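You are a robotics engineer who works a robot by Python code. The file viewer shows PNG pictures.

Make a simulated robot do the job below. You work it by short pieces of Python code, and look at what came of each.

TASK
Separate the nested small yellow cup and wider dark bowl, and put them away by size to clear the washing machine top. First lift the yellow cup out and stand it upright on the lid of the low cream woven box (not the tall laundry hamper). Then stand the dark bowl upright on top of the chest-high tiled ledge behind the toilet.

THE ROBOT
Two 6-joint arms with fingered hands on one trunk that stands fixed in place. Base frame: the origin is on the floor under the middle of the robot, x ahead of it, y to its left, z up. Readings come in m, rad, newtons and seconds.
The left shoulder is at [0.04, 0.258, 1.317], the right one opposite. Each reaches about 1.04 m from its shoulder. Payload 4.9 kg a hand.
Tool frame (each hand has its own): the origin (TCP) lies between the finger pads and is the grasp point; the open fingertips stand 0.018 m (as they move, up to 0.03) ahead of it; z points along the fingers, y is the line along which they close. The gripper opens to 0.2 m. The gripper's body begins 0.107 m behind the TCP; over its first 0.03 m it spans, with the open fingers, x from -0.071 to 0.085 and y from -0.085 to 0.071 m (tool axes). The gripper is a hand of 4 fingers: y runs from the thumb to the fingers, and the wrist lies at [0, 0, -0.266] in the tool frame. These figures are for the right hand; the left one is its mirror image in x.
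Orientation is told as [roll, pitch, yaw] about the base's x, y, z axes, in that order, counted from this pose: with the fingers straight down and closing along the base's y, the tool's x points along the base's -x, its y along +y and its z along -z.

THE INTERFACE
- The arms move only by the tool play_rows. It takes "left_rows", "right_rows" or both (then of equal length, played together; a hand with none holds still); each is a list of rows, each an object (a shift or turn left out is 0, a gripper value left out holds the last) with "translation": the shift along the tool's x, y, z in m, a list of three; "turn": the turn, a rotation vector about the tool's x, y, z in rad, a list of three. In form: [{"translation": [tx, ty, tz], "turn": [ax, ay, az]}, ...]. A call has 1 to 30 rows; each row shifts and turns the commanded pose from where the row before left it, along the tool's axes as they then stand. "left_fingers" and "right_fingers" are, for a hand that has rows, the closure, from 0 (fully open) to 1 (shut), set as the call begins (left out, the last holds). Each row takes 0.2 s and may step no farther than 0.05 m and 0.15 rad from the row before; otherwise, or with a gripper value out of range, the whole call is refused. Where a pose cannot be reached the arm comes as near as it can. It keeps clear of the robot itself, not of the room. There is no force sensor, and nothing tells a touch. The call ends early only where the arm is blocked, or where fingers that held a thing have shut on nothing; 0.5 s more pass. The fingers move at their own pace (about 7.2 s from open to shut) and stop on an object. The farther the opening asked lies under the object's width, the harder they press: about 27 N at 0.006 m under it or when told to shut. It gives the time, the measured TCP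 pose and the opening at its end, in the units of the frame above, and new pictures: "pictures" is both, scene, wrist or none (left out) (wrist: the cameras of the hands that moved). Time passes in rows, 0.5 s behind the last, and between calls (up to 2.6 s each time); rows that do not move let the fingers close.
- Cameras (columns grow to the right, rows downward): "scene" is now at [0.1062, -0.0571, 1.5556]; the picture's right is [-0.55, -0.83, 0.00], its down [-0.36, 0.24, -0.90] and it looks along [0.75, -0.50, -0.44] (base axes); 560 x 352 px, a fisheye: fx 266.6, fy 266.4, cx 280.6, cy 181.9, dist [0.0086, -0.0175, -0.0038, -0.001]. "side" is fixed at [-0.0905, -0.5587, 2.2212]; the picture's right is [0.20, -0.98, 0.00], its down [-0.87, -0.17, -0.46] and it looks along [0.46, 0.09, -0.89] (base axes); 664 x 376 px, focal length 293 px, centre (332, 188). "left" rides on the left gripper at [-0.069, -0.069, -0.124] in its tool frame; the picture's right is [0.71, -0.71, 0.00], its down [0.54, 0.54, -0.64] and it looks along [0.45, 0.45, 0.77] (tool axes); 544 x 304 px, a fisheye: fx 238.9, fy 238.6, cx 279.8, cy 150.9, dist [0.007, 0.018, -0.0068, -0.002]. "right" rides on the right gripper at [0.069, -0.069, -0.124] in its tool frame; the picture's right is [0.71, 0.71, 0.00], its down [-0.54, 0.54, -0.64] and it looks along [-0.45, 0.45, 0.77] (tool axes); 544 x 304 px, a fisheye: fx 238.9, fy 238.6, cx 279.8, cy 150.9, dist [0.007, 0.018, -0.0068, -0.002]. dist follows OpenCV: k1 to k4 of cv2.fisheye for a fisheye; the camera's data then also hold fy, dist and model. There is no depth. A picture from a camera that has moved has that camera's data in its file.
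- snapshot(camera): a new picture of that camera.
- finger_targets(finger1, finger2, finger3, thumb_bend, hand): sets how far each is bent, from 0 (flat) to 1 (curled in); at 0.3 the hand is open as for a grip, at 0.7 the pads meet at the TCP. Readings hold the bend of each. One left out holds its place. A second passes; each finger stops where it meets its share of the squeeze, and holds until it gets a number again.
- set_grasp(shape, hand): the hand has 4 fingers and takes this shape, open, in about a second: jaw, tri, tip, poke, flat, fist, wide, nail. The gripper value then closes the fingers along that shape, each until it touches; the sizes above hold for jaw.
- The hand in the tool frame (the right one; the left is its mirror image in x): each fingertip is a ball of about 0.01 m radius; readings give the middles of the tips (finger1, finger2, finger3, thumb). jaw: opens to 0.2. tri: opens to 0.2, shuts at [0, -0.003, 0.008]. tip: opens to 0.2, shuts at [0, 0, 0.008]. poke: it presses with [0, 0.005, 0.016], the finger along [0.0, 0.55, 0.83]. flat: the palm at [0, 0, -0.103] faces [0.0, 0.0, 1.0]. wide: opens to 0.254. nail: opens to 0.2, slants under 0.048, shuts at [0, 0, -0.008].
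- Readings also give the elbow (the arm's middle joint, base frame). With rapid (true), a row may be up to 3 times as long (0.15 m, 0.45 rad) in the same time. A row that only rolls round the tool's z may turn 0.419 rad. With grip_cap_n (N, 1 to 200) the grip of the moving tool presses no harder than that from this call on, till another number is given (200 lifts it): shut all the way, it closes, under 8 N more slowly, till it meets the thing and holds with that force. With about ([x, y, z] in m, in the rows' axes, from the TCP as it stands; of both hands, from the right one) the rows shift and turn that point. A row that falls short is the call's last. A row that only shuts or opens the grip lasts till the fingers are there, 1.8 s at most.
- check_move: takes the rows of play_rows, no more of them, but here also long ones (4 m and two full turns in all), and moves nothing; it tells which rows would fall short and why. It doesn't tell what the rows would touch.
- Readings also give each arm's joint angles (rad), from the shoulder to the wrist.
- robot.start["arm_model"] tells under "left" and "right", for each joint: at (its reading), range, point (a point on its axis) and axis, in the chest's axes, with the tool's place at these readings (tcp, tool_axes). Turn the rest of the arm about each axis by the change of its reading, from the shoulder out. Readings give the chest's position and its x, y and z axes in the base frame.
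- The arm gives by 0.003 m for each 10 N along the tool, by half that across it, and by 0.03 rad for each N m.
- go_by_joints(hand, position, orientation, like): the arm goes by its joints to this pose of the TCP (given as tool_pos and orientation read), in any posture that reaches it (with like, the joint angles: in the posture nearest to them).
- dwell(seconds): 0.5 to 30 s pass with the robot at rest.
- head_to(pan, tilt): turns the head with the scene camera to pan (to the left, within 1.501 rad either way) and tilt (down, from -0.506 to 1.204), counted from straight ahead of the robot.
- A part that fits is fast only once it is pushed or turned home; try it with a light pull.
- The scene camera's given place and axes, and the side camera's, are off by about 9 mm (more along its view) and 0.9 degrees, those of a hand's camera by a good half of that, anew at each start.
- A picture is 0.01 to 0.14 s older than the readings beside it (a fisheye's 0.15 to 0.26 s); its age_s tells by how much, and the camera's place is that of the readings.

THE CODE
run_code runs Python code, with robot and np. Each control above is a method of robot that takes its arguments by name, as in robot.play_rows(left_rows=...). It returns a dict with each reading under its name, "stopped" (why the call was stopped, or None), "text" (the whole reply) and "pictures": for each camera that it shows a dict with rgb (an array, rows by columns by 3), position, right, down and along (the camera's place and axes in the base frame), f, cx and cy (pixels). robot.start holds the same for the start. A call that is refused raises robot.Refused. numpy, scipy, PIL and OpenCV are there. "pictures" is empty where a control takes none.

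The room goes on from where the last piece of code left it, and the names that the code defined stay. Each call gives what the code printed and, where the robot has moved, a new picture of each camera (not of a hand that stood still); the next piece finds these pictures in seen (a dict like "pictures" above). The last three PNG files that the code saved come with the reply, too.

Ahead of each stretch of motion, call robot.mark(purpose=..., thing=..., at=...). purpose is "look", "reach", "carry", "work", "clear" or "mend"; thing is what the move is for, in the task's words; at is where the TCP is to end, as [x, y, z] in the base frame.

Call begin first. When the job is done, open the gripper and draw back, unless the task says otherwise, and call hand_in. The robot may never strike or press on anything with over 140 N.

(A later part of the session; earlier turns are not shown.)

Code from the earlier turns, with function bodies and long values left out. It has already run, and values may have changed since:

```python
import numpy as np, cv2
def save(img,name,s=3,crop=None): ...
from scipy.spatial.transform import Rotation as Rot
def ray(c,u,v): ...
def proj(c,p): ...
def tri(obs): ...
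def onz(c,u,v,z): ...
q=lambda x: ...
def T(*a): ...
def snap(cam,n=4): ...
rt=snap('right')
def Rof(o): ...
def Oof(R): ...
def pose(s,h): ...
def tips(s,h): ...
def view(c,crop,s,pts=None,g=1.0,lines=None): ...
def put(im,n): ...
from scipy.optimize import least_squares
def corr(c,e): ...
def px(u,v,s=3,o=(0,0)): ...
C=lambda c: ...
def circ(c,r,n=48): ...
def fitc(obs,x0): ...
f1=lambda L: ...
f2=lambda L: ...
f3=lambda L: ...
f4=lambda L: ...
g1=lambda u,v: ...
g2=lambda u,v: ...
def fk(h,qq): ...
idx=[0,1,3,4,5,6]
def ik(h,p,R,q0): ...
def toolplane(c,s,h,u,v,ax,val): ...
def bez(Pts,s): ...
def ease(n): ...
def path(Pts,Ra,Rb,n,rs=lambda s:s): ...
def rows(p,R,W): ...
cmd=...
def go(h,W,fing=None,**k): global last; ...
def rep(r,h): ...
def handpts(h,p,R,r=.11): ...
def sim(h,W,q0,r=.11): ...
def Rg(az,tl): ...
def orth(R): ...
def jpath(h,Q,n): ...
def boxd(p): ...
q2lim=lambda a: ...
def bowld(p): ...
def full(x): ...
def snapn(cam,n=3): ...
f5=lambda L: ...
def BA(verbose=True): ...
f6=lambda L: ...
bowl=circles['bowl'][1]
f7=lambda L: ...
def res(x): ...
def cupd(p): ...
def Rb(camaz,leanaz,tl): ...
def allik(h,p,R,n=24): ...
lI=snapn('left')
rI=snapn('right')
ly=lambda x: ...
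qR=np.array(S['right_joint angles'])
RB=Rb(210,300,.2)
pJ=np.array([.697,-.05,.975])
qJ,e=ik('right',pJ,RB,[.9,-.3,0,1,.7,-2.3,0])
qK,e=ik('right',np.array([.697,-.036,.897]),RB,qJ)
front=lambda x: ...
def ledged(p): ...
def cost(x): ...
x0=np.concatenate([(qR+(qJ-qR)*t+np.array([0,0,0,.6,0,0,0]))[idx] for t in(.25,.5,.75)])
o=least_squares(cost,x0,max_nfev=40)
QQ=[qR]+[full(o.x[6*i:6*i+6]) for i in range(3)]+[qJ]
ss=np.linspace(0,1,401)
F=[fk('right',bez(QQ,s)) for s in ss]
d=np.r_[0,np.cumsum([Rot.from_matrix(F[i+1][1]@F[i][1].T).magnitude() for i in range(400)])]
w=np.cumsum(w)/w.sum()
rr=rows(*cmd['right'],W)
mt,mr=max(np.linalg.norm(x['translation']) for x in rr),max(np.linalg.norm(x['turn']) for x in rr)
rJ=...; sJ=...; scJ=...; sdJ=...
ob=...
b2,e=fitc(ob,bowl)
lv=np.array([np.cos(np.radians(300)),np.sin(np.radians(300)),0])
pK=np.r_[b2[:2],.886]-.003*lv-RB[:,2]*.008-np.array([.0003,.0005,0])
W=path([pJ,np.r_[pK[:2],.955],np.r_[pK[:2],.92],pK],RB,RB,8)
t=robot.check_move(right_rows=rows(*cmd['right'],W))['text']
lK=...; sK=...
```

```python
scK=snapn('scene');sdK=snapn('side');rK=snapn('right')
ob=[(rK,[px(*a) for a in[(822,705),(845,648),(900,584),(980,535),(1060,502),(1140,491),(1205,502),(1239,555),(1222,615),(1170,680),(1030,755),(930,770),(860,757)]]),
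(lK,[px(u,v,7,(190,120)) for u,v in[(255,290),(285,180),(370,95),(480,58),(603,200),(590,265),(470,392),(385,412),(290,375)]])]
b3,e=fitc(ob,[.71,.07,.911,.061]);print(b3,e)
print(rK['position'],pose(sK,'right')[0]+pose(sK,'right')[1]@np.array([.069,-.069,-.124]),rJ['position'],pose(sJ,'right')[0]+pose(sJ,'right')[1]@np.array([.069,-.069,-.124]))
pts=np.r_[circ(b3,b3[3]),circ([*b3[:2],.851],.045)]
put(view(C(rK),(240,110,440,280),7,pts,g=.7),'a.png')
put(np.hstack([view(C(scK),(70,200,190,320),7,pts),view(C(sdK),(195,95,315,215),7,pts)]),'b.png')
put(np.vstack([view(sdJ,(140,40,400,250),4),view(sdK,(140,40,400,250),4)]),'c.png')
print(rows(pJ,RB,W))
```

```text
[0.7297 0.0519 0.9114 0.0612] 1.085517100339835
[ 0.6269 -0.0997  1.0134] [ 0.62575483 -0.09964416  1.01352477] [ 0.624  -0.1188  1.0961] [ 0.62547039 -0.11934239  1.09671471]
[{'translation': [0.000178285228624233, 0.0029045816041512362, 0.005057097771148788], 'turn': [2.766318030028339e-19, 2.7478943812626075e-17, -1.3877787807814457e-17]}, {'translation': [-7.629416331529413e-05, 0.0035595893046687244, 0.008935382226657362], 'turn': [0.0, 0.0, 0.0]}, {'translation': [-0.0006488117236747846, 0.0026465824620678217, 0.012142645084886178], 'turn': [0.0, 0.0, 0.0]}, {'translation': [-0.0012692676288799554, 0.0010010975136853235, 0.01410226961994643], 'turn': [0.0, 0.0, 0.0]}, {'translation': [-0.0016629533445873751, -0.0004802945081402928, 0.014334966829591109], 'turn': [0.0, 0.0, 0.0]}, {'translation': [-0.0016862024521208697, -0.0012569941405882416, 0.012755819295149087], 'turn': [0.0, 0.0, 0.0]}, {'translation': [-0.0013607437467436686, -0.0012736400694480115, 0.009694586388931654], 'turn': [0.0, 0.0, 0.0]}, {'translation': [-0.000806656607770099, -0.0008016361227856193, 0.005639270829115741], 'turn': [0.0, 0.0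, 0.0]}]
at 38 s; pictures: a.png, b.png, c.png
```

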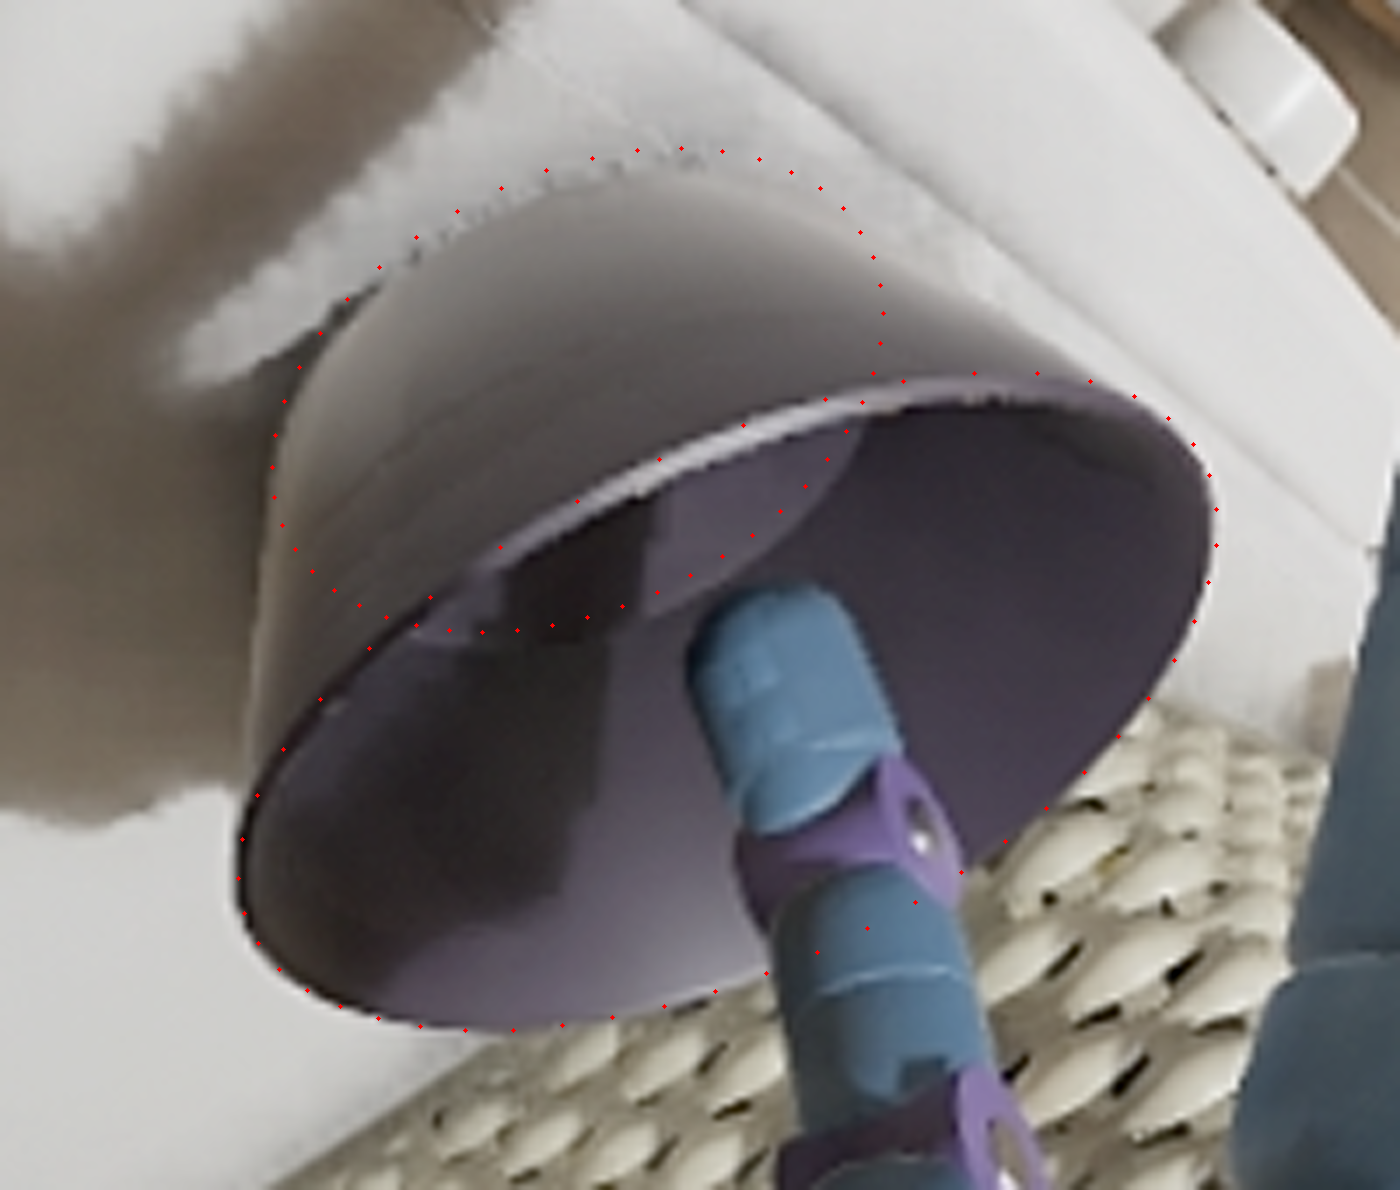

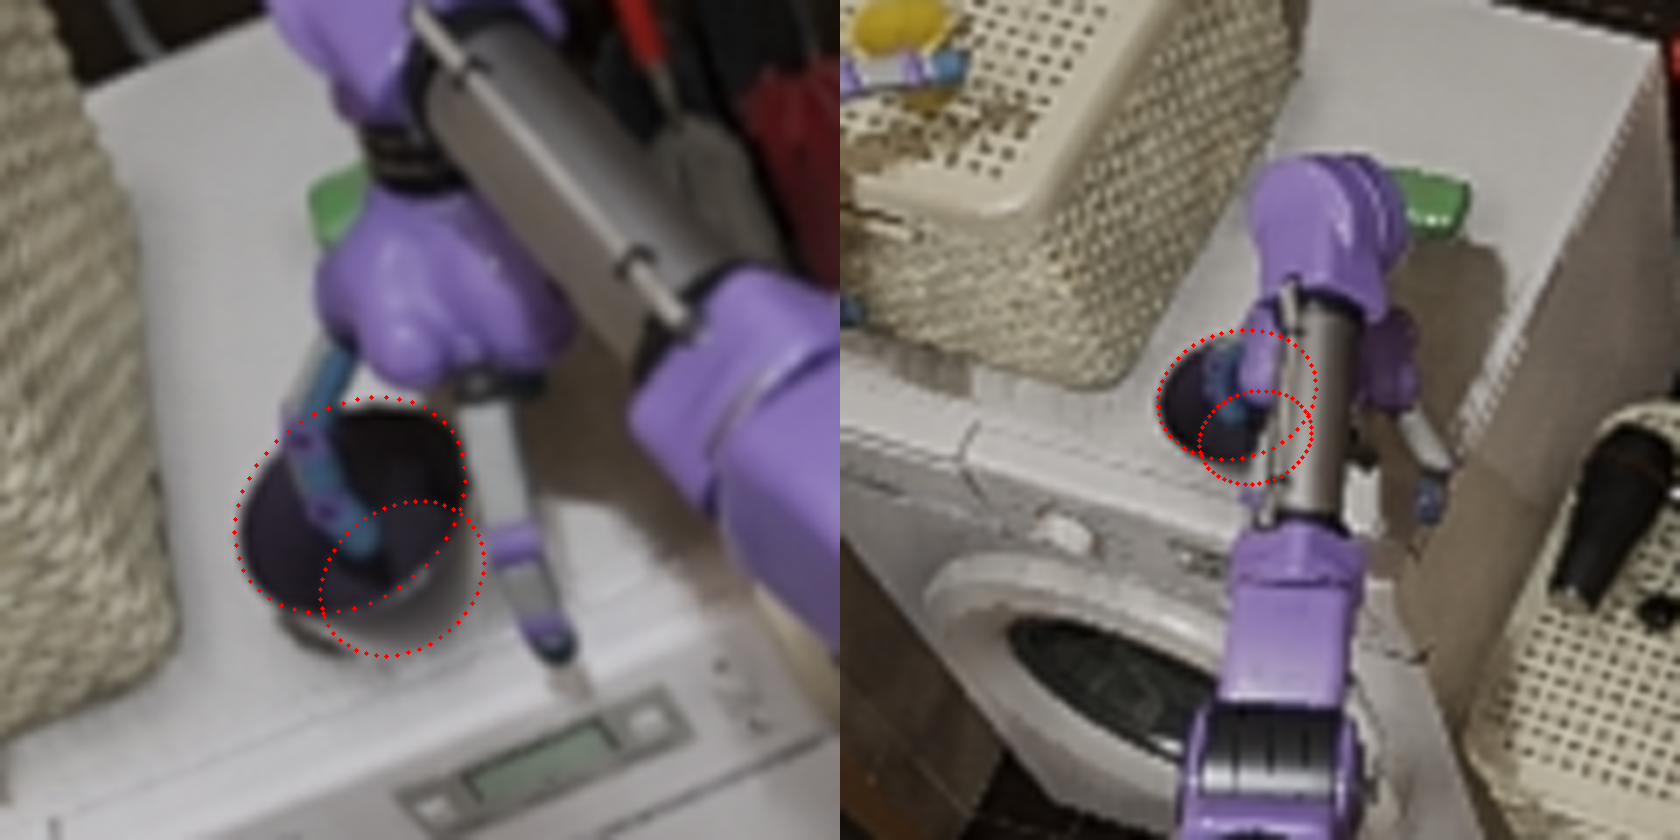

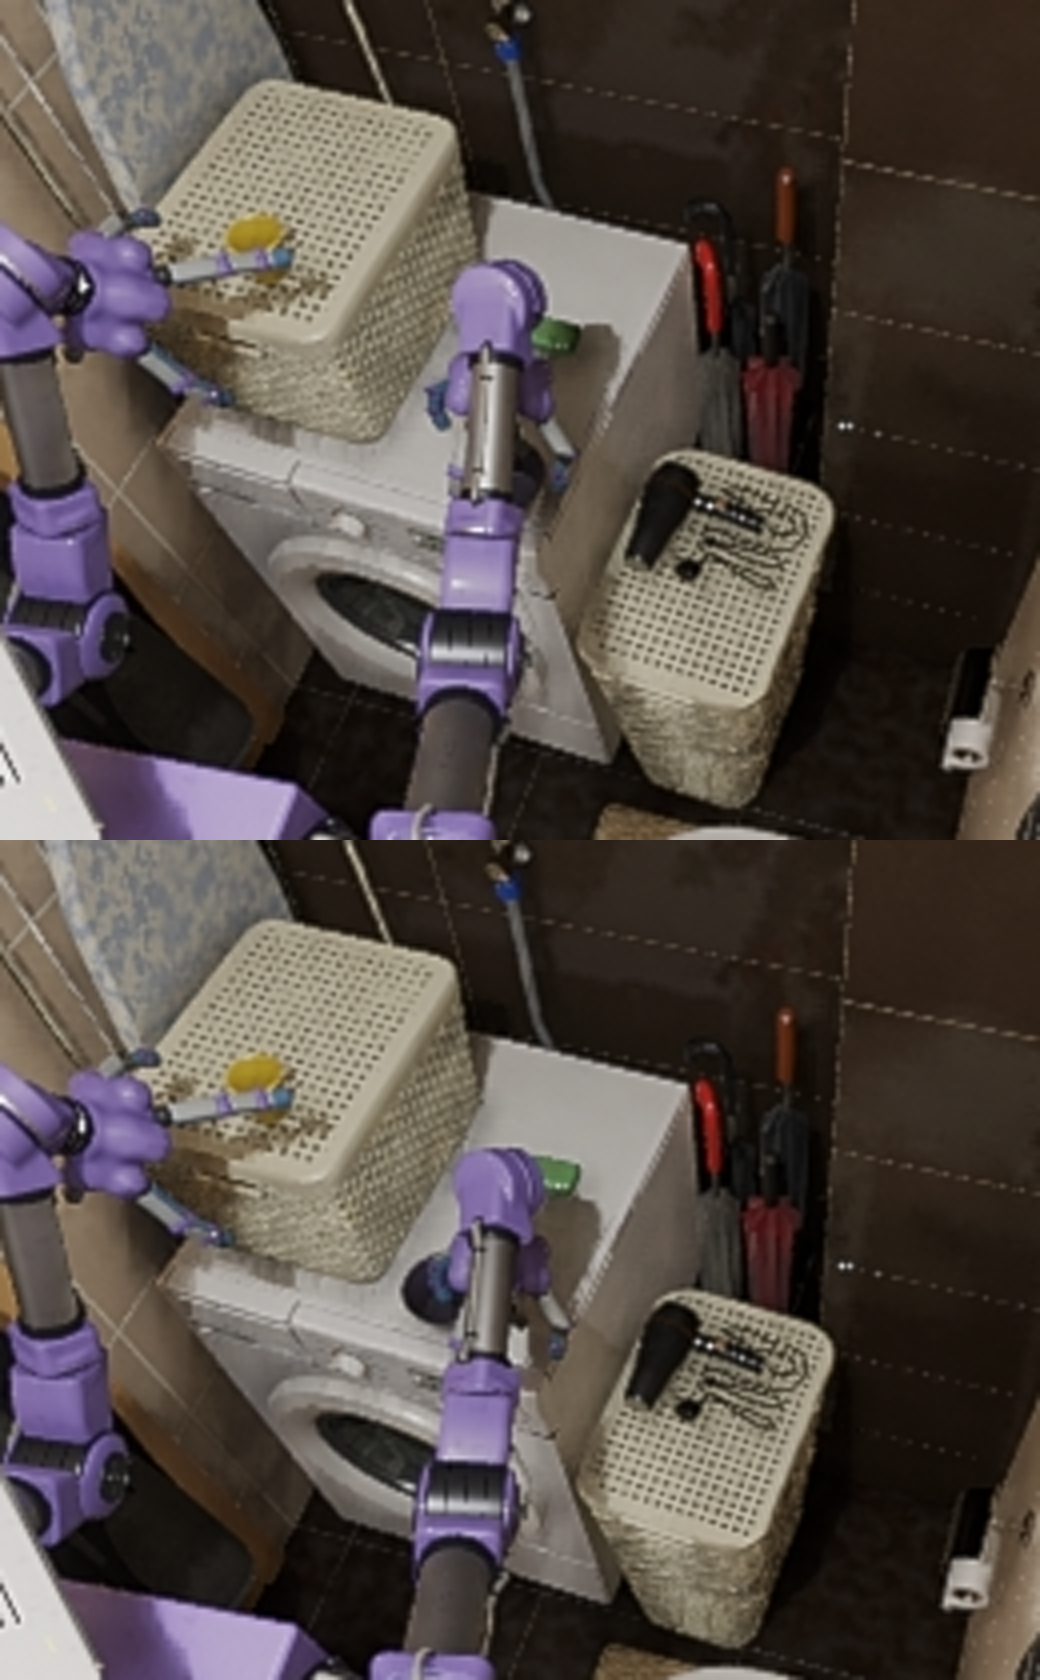

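```python
bowl=b3;qK=np.array(sK['right_joint angles'])
for la,tl in[(270,.22),(280,.22),(285,.22),(290,.22),(280,.24),(285,.24)]:
    lv=np.array([np.cos(np.radians(la)),np.sin(np.radians(la)),0]);R=Rb(la-90,la,tl)
    p=np.r_[b3[:2],.887]-.002*lv-R[:,2]*.008;out=[]
    for dz in(0,.045):
        qq,e=ik('right',p+[0,0,dz],R,qK);out+=[qq.round(3),round(e,4),round(qq[1]-q2lim(qq[0]),3)]
    print(la,tl,*out)
RB2=Rb(193,283,.22);lv=np.array([np.cos(np.radians(283)),np.sin(np.radians(283)),0])
pM=np.r_[b3[:2],.887]-.002*lv-RB2[:,2]*.008-np.array([.0005,.0012,-.0005])
p0=cmd['right'][0]
W1=path([p0,p0+[0,0,.055],pM+[-.005,-.02,.055],pM+[0,0,.04]],RB,RB2,10)
W2=path([pM+[0,0,.04],pM],RB2,RB2,6)
def rimd(a):
    rr=np.hypot(*(a[:2]-b3[:2]));z=np.clip(a[2],.85,.9115);return np.hypot(rr-(.06-(.9115-z)*.27),a[2]-z)
for p,R in W1+W2:
    T_=p+np.array(sK['right_fingertips'])@R.T
    print(p.round(3),[round(float(rimd(a))-.012,3) for a in T_],round(min(boxd(a)-b for a,b in handpts('right',p,R,.09)),3))
print(robot.check_move(right_rows=rows(*cmd['right'],W1+W2))['text'])
```

```text
270 0.22 [ 0.986 -0.363  0.     0.643  0.645 -1.943  0.147] 0.0 -0.014 [ 1.    -0.373  0.     0.729  0.722 -2.089  0.239] 0.0 -0.021
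280 0.22 [ 1.055 -0.352  0.     0.523  0.667 -1.918 -0.033] 0.0 0.011 [ 1.058 -0.362  0.     0.63   0.747 -2.077  0.066] 0.0 0.001
285 0.22 [ 1.102 -0.347  0.     0.442  0.671 -1.892 -0.13 ] 0.0 0.024 [ 1.092 -0.358  0.     0.57   0.755 -2.064 -0.025] 0.0 0.012
290 0.22 [ 1.169 -0.343  0.     0.322  0.669 -1.839 -0.241] 0.0 0.041 [ 1.132 -0.354  0.     0.5    0.757 -2.042 -0.12 ] 0.0 0.024
280 0.24 [ 1.05  -0.345  0.     0.532  0.689 -1.92  -0.038] 0.0 0.017 [ 1.053 -0.355  0.     0.638  0.77  -2.078  0.062] 0.0 0.007
285 0.24 [ 1.099 -0.34   0.     0.445  0.694 -1.892 -0.137] 0.0 0.031 [ 1.09  -0.351  0.     0.573  0.777 -2.064 -0.029] 0.0 0.019
[ 0.698 -0.031  0.902] [0.059, 0.038, 0.052, 0.111] 0.114
[ 0.699 -0.028  0.914] [0.055, 0.042, 0.048, 0.105] 0.11
[ 0.702 -0.022  0.925] [0.05, 0.042, 0.043, 0.095] 0.102
[ 0.706 -0.011  0.935] [0.045, 0.037, 0.036, 0.081] 0.09
[0.711 0.002 0.941] [0.041, 0.031, 0.03, 0.067] 0.076
[0.717 0.017 0.943] [0.037, 0.027, 0.025, 0.052] 0.061
[0.722 0.03  0.943] [0.034, 0.025, 0.021, 0.037] 0.048
[0.726 0.041 0.94 ] [0.032, 0.026, 0.017, 0.026] 0.039
[0.728 0.047 0.938] [0.03, 0.027, 0.015, 0.018] 0.033
[0.729 0.051 0.935] [0.029, 0.028, 0.013, 0.015] 0.031
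[0.729 0.051 0.931] [0.026, 0.025, 0.014, 0.015] 0.031
[0.729 0.051 0.924] [0.021, 0.02, 0.016, 0.017] 0.032
[0.729 0.051 0.915] [0.018, 0.016, 0.018, 0.02] 0.033
[0.729 0.051 0.907] [0.016, 0.014, 0.021, 0.022] 0.034
[0.729 0.051 0.9  ] [0.017, 0.016, 0.023, 0.024] 0.035
[0.729 0.051 0.895] [0.019, 0.017, 0.024, 0.025] 0.036
every row is in reach
right fingertips at the last pose, as now bent (base frame): [[0.654, 0.098, 0.901], [0.775, 0.126, 0.902], [0.803, 0.008, 0.874], [0.682, -0.02, 0.874]]
at 38 s; pictures: scene, side
```

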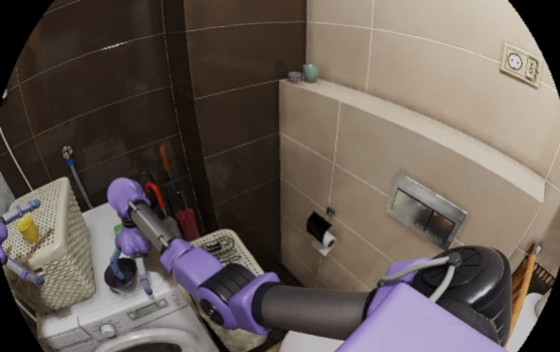

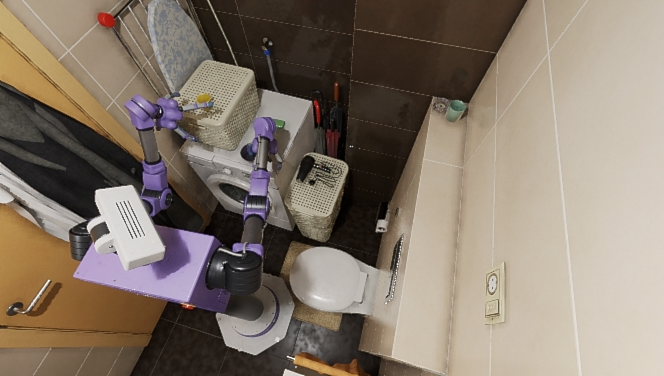

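```python
robot.mark(purpose="mend",thing="dark bowl",at=pM.tolist())
r=go('right',W1,fing=.15);sL=r
rL=snapn('right');lL=snapn('left')
pts=np.r_[circ(b3,b3[3]),tips(r,'right')];print(tips(r,'right'),np.linalg.norm(tips(r,'right')[:,:2]-b3[:2],axis=1))
put(view(C(rL),(0,0,544,304),3,pts,g=.8),'a.png')
put(view(C(lL),(190,90,330,230),7,pts),'b.png')
```

```text
stopped None t 40.1 pos [0.7282 0.0511 0.9361] ori [0.152, 0.156, -0.545] err [-0.0009  0.0002  0.0008] [-0.004  0.003  0.002]
 gap 0.1663 [0.36, 0.36, 0.36, 0.37] [[0.0937, -0.0001, 0.0078], [0.0, 0.0936, 0.0081], [-0.0941, 0.0005, 0.0083], [0.0008, -0.0946, 0.008]] q [1.07, -0.36, 0.0, 0.6, 0.749, -2.072, 0.01]
[[ 0.64858222  0.10063355  0.94302659]
 [ 0.77761948  0.13076922  0.942191  ]
 [ 0.80751811  0.00506128  0.91344998]
 [ 0.67672159 -0.02562614  0.9142626 ]] [0.09463114 0.09228559 0.09082689 0.09389896]
at 40 s; pictures: scene, right, side, a.png, b.png
```

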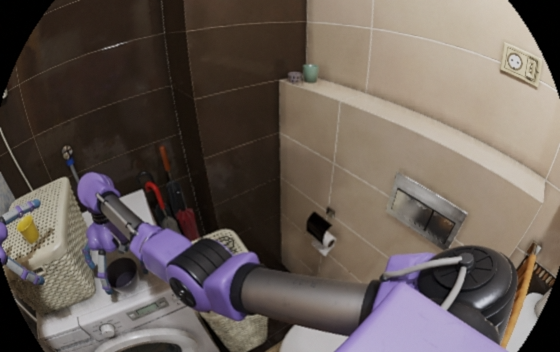

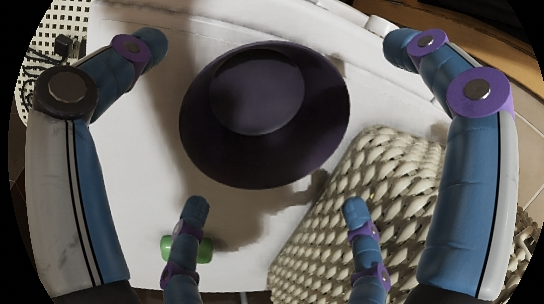

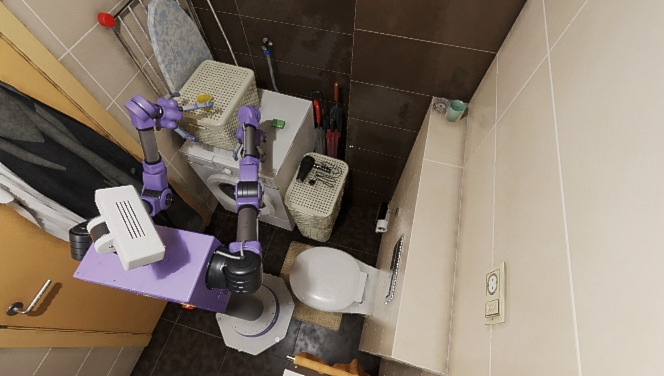

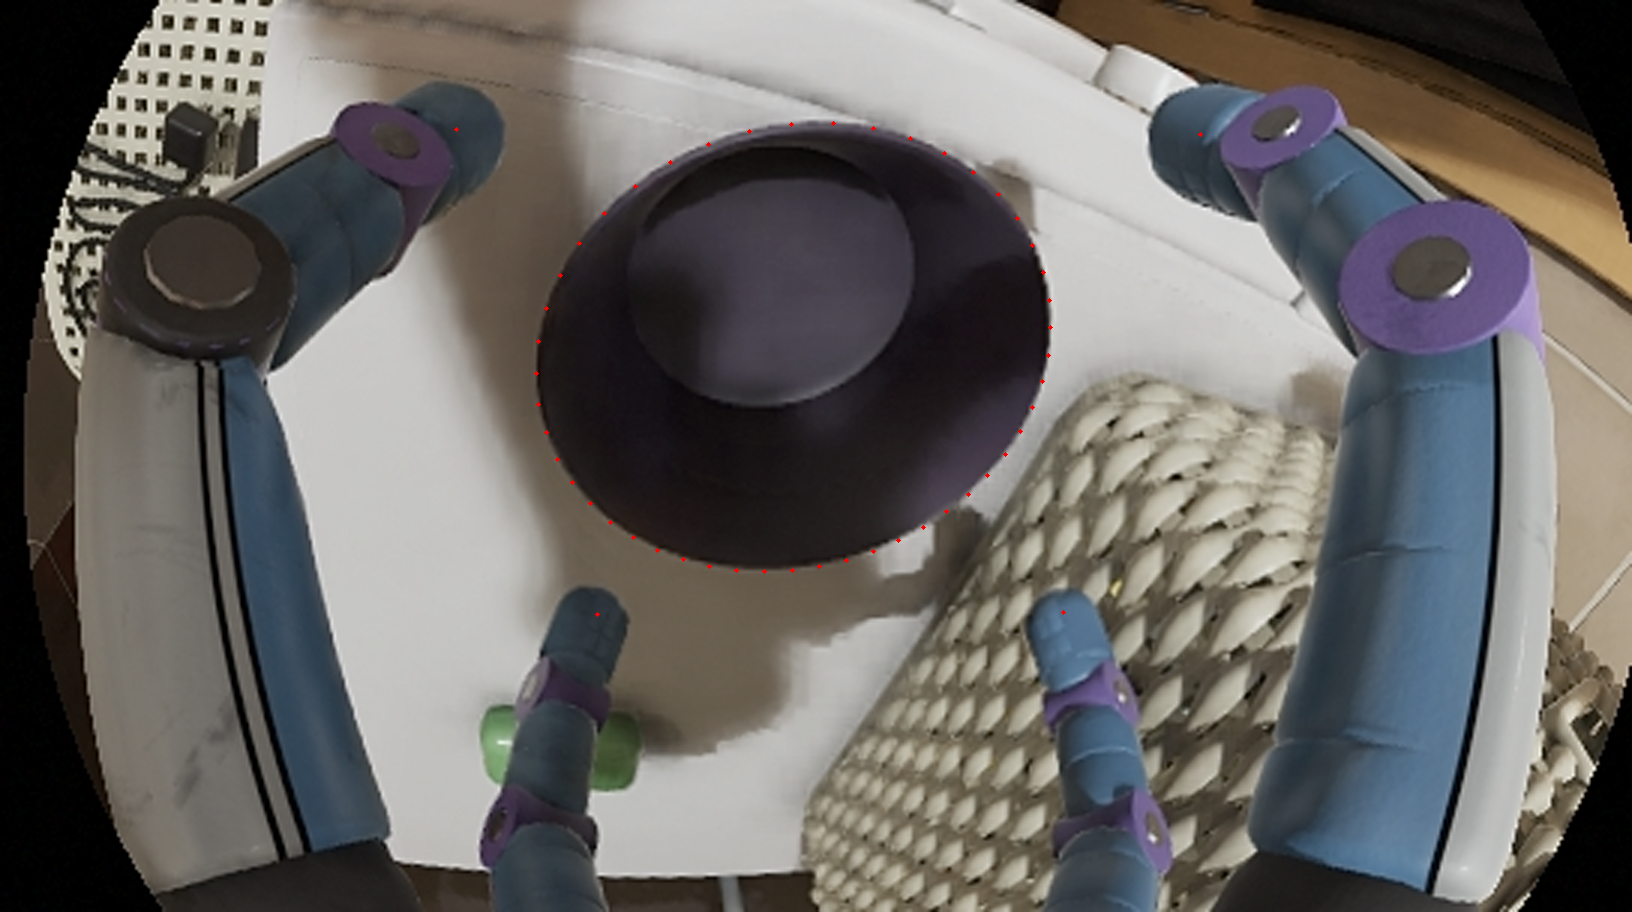

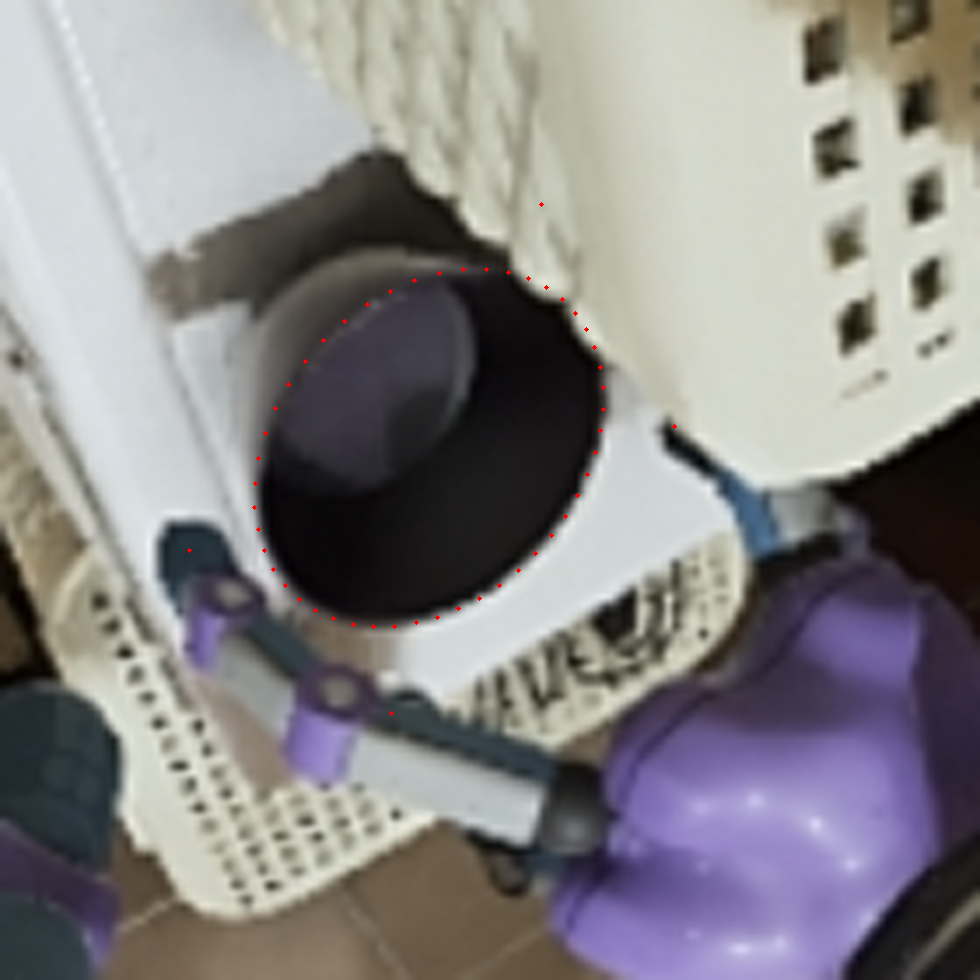

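```python
pM2=pM+[.0007,.0012,-.0005]
robot.mark(purpose="reach",thing="dark bowl",at=pM2.tolist())
r=go('right',path([cmd['right'][0],pM2],RB2,RB2,6),fing=.22);sM=r
rM=snapn('right')
def dark(c,pts):
    uv=proj(C(c),pts).round().astype(int);return c['rgb'][uv[:,1],uv[:,0]].mean(1)
dk=dark(rM,circ(b3,.054));print(dk.round())
if (dk<95).mean()>.9:
    r=go('right',[cmd['right']]*2,fing=1.,grip_cap_n=10);sN=r
rN=snapn('right');lN=snapn('left')
pts=np.r_[circ(b3,b3[3]),tips(r,'right')];print(tips(r,'right'),np.linalg.norm(tips(r,'right')[:,:2]-b3[:2],axis=1))
put(view(C(rN),(0,0,544,304),3,pts,g=.8),'a.png')
put(view(C(lN),(190,90,330,230),7,pts),'b.png')
```

```text
stopped None t 41.7 pos [0.7314 0.0508 0.8948] ori [0.154, 0.157, -0.545] err [ 0.0016 -0.0013 -0.    ] [-0.001  0.003  0.002]
 gap 0.1537 [0.39, 0.39, 0.39, 0.4] [[0.0868, -0.0001, 0.0085], [0.0002, 0.0868, 0.0075], [-0.0871, 0.0, 0.0076], [-0.0005, -0.087, 0.0094]] q [1.091, -0.347, 0.0, 0.461, 0.668, -1.897, -0.096]
[16. 16. 17. 17. 18. 21. 21. 23. 33. 50. 48. 43. 43. 40. 38. 36. 32. 12.
  9.  9.  9. 17. 10. 10. 13.  8. 14. 39. 38. 27.  9. 17. 15. 13. 13. 12.
 13. 14. 14. 15. 16. 17. 15. 15. 15. 17. 17. 17.]
stopped None t 44.9 pos [0.7314 0.051  0.895 ] ori [0.154, 0.155, -0.545] err [ 0.0016 -0.0011  0.0002] [-0.002  0.002  0.002]
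 gap 0.1106 [0.49, 0.51, 0.49, 0.46] [[0.0615, -0.0035, 0.0077], [-0.0002, 0.0582, 0.0082], [-0.0624, -0.0028, 0.0078], [0.0002, -0.0692, 0.0074]] q [1.089, -0.347, 0.0, 0.463, 0.667, -1.897, -0.096]
[[ 0.67718411  0.0812049   0.89644629]
 [ 0.76214475  0.10108659  0.8957837 ]
 [ 0.78223188  0.01834688  0.87732705]
 [ 0.69400286 -0.00496663  0.87731864]] [0.06013897 0.05892353 0.06233306 0.06714238]
at 45 s; pictures: scene, right, side, a.png, b.png
```

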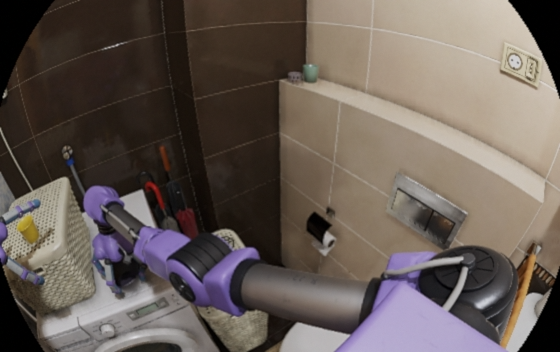

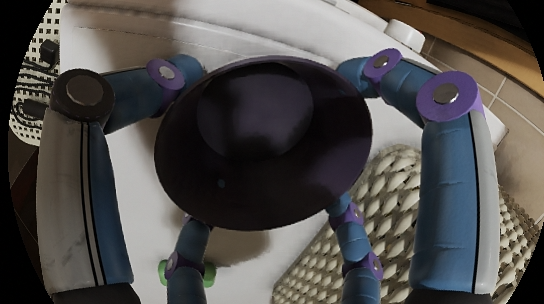

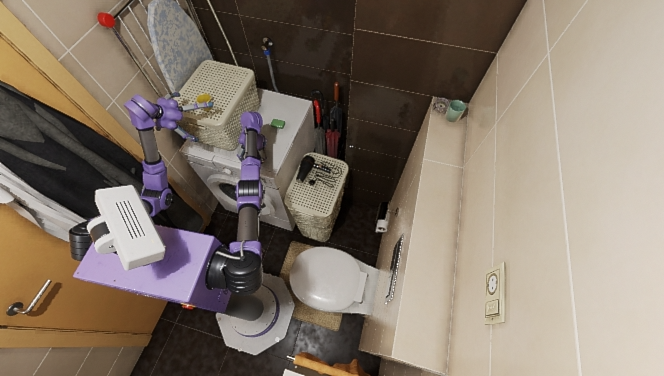

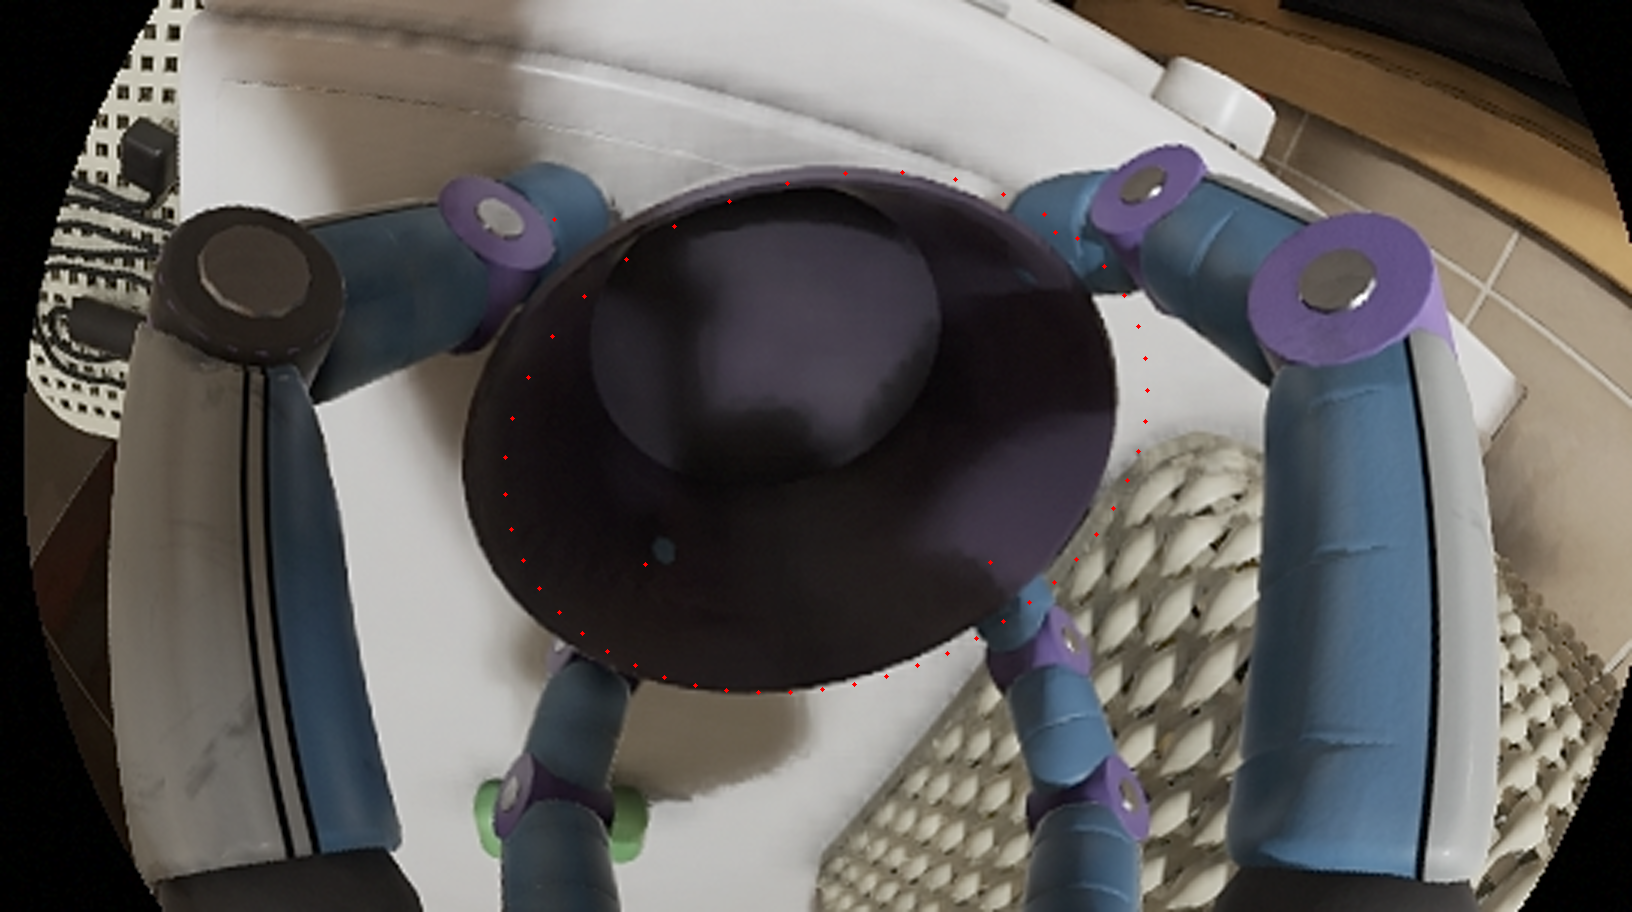

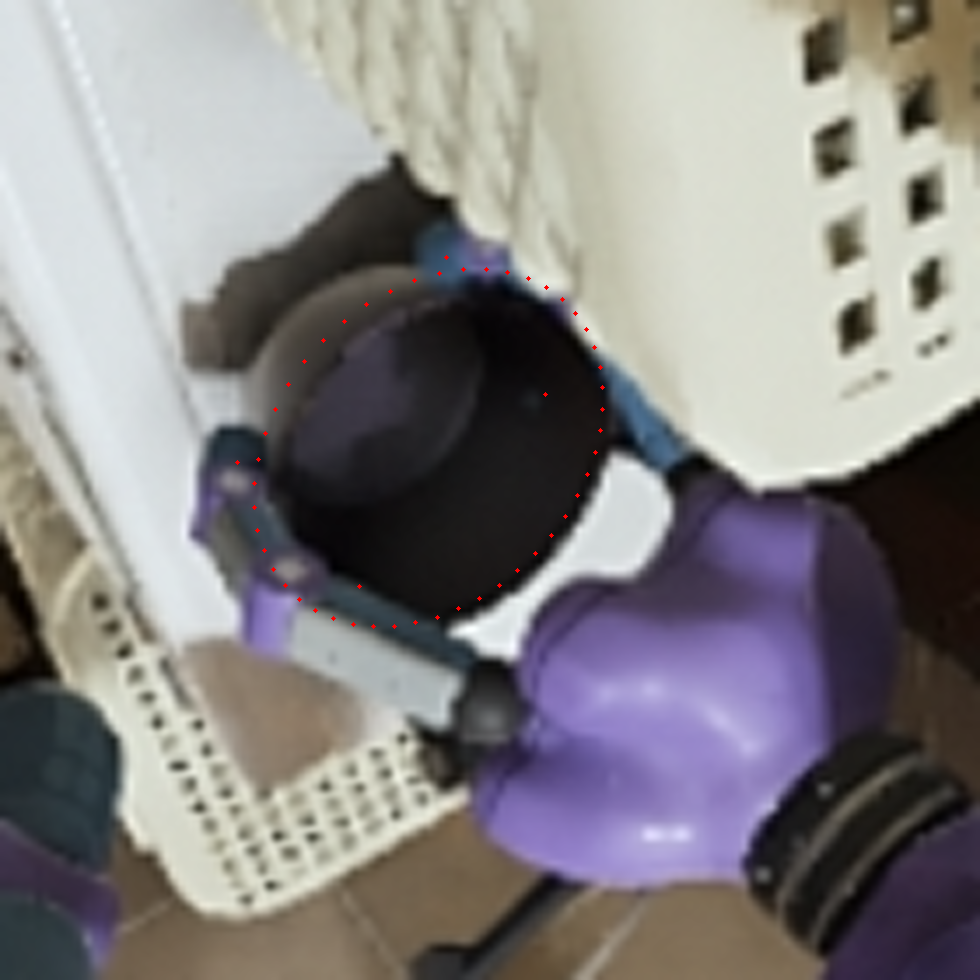

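```python
for a,b in[((339,101.5),(423,159)),((545,201),(391.5,355.7)),((366,96.5),(463,167.3)),((279.5,80),(432.3,96.7))]:
    print(tri([(C(scJ),*a),(C(sdJ),*b)]))
xs=np.linspace(-.1,.95,43)
edge=np.r_[np.c_[xs,front(xs),np.full(43,1.2525)],np.c_[xs,front(xs)-.156,np.full(43,1.2525)]]
put(view(C(scJ),(265,30,560,220),5,edge),'a.png')
put(np.hstack([view(C(sdJ),(350,72,530,376),4,edge),view(C(rt),(0,0,150,304),4,edge)]),'b.png')
SH=np.array([.04,-.2581,1.317]);qN=np.array(sN['right_joint angles'])
def sph(w): d=w-SH;D=np.linalg.norm(d);return np.array([np.arctan2(d[1],d[0]),np.arcsin(d[2]/D),D])
def unsph(a): return SH+a[2]*np.array([np.cos(a[0])*np.cos(a[1]),np.sin(a[0])*np.cos(a[1]),np.sin(a[1])])
Rz=lambda a:Rot.from_rotvec([0,0,a]).as_matrix()
dyaw=np.radians(85.7-283);RL=Rz(dyaw)@RB2
pO=np.array([.535,front(.535)-.035,1.33])
a0=sph(cmd['right'][0]-.266*RB2[:,2]);a1=sph(pO-.266*RL[:,2]);print(a0,a1)
CP=[a0,a0+[-.02,.22,.006],np.array([-.45,a1[1]+.02,.757]),a1]
W=[]
for s in ease(30):
    R=Rz(dyaw*s**1.25)@RB2;W.append((unsph(bez(CP,s))+.266*R[:,2],R))
qq=qN
for p,R in W:
    qq,e=ik('right',p,R,qq);hp=handpts('right',p,R,.07)
    print(p.round(3),qq.round(2),round(e,4),'box',round(min(boxd(a)-b for a,b in hp),3),'ledge',round(min([ledged(a)-b for a,b in hp]+[ledged(a) for a in circ(p-[0,0,.045],.047,12)]),3))
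rr=rows(*cmd['right'],W);print(max(np.linalg.norm(x['translation']) for x in rr),max(np.linalg.norm(x['turn']) for x in rr))
print(robot.check_move(right_rows=rr)['text'])
```

```text
(array([ 0.6157, -0.7928,  1.2469]), [[0.1, 0.1], [-0.0, -0.1]])
(array([-0.0969, -0.735 ,  1.2632]), [[-1.0, -1.0], [-0.6, 1.4]])
(array([ 0.6063, -0.9518,  1.2418]), [[-0.6, -0.5], [0.1, 0.7]])
(array([ 0.954 , -0.8151,  1.2541]), [[-0.3, -0.2], [0.1, 0.3]])
[ 0.3463639  -0.21425495  0.76476579] [-0.79066149  0.36660418  0.76047077]
[0.733 0.052 0.902] [ 1.1  -0.35  0.    0.47  0.68 -1.91 -0.07] 0.0 box 0.037 ledge 0.722
[0.737 0.051 0.911] [ 1.11 -0.35  0.    0.47  0.68 -1.91 -0.04] 0.0 box 0.038 ledge 0.721
[0.743 0.048 0.922] [ 1.13 -0.34  0.    0.46  0.69 -1.92  0.01] 0.0 box 0.04 ledge 0.718
[0.751 0.044 0.935] [ 1.15 -0.33  0.    0.46  0.7  -1.93  0.06] 0.0 box 0.045 ledge 0.713
[0.76  0.035 0.951] [ 1.18 -0.32  0.    0.45  0.72 -1.94  0.12] 0.0 box 0.054 ledge 0.705
[0.771 0.023 0.969] [ 1.21 -0.3   0.    0.45  0.73 -1.95  0.2 ] 0.0 box 0.067 ledge 0.694
[0.783 0.007 0.989] [ 1.24 -0.28  0.    0.45  0.75 -1.96  0.28] 0.0 box 0.081 ledge 0.678
[ 0.796 -0.015  1.01 ] [ 1.27 -0.25  0.    0.45  0.77 -1.98  0.37] 0.0 box 0.094 ledge 0.658
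[ 0.809 -0.042  1.033] [ 1.3  -0.22  0.    0.45  0.79 -2.    0.47] 0.0 box 0.114 ledge 0.634
[ 0.822 -0.076  1.058] [ 1.33 -0.18  0.    0.45  0.81 -2.03  0.57] 0.0 box 0.143 ledge 0.606
[ 0.833 -0.114  1.083] [ 1.36 -0.13  0.    0.46  0.83 -2.06  0.68] 0.0 box 0.18 ledge 0.575
[ 0.841 -0.159  1.108] [ 1.4  -0.08  0.    0.47  0.85 -2.1   0.8 ] 0.0 box 0.224 ledge 0.536
[ 0.847 -0.207  1.134] [ 1.42 -0.02  0.    0.48  0.87 -2.14  0.91] 0.0 box 0.273 ledge 0.489
[ 0.847 -0.26   1.159] [ 1.45  0.04  0.    0.49  0.88 -2.18  1.03] 0.0 box 0.33 ledge 0.439
[ 0.844 -0.315  1.184] [ 1.48  0.1   0.    0.5   0.9  -2.22  1.16] 0.0 box 0.391 ledge 0.39
[ 0.835 -0.371  1.207] [ 1.51  0.17  0.    0.51  0.91 -2.27  1.28] 0.0 box 0.456 ledge 0.341
[ 0.821 -0.427  1.229] [ 1.53  0.23  0.    0.51  0.92 -2.32  1.4 ] 0.0 box 0.516 ledge 0.295
[ 0.803 -0.481  1.248] [ 1.55  0.3   0.    0.52  0.93 -2.36  1.53] 0.0 box 0.57 ledge 0.251
[ 0.781 -0.533  1.266] [ 1.57  0.36  0.    0.53  0.93 -2.41  1.65] 0.0 box 0.624 ledge 0.2
[ 0.756 -0.581  1.281] [ 1.59  0.42  0.    0.54  0.93 -2.46  1.78] 0.0 box 0.671 ledge 0.147
[ 0.728 -0.625  1.295] [ 1.61  0.47  0.    0.54  0.93 -2.51  1.9 ] 0.0 box 0.713 ledge 0.103
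[ 0.7   -0.664  1.305] [ 1.63  0.52  0.    0.55  0.93 -2.55  2.02] 0.0 box 0.752 ledge 0.071
[ 0.672 -0.698  1.314] [ 1.64  0.57  0.    0.55  0.93 -2.59  2.13] 0.0 box 0.788 ledge 0.052
[ 0.645 -0.728  1.321] [ 1.66  0.61  0.    0.55  0.93 -2.63  2.25] 0.0 box 0.821 ledge 0.028
[ 0.619 -0.753  1.325] [ 1.67  0.65  0.    0.55  0.93 -2.67  2.35] 0.0 box 0.851 ledge 0.025
[ 0.596 -0.773  1.328] [ 1.67  0.68  0.    0.55  0.93 -2.7   2.45] 0.0 box 0.877 ledge 0.028
[ 0.576 -0.79   1.33 ] [ 1.68  0.71  0.    0.55  0.93 -2.73  2.54] 0.0 box 0.899 ledge 0.03
[ 0.559 -0.803  1.33 ] [ 1.69  0.73  0.    0.55  0.94 -2.75  2.62] 0.0 box 0.918 ledge 0.03
[ 0.545 -0.813  1.33 ] [ 1.69  0.75  0.    0.54  0.94 -2.77  2.69] 0.0 box 0.933 ledge 0.03
[ 0.535 -0.821  1.33 ] [ 1.69  0.76  0.    0.54  0.94 -2.79  2.75] 0.0 box 0.945 ledge 0.03
0.06146818226271051 0.1644972747477207
every row is in reach
right fingertips at the last pose, as now bent (base frame): [[0.578, -0.866, 1.332], [0.491, -0.859, 1.331], [0.497, -0.775, 1.313], [0.588, -0.779, 1.312]]
at 45 s; pictures: scene, side, a.png, b.png
```

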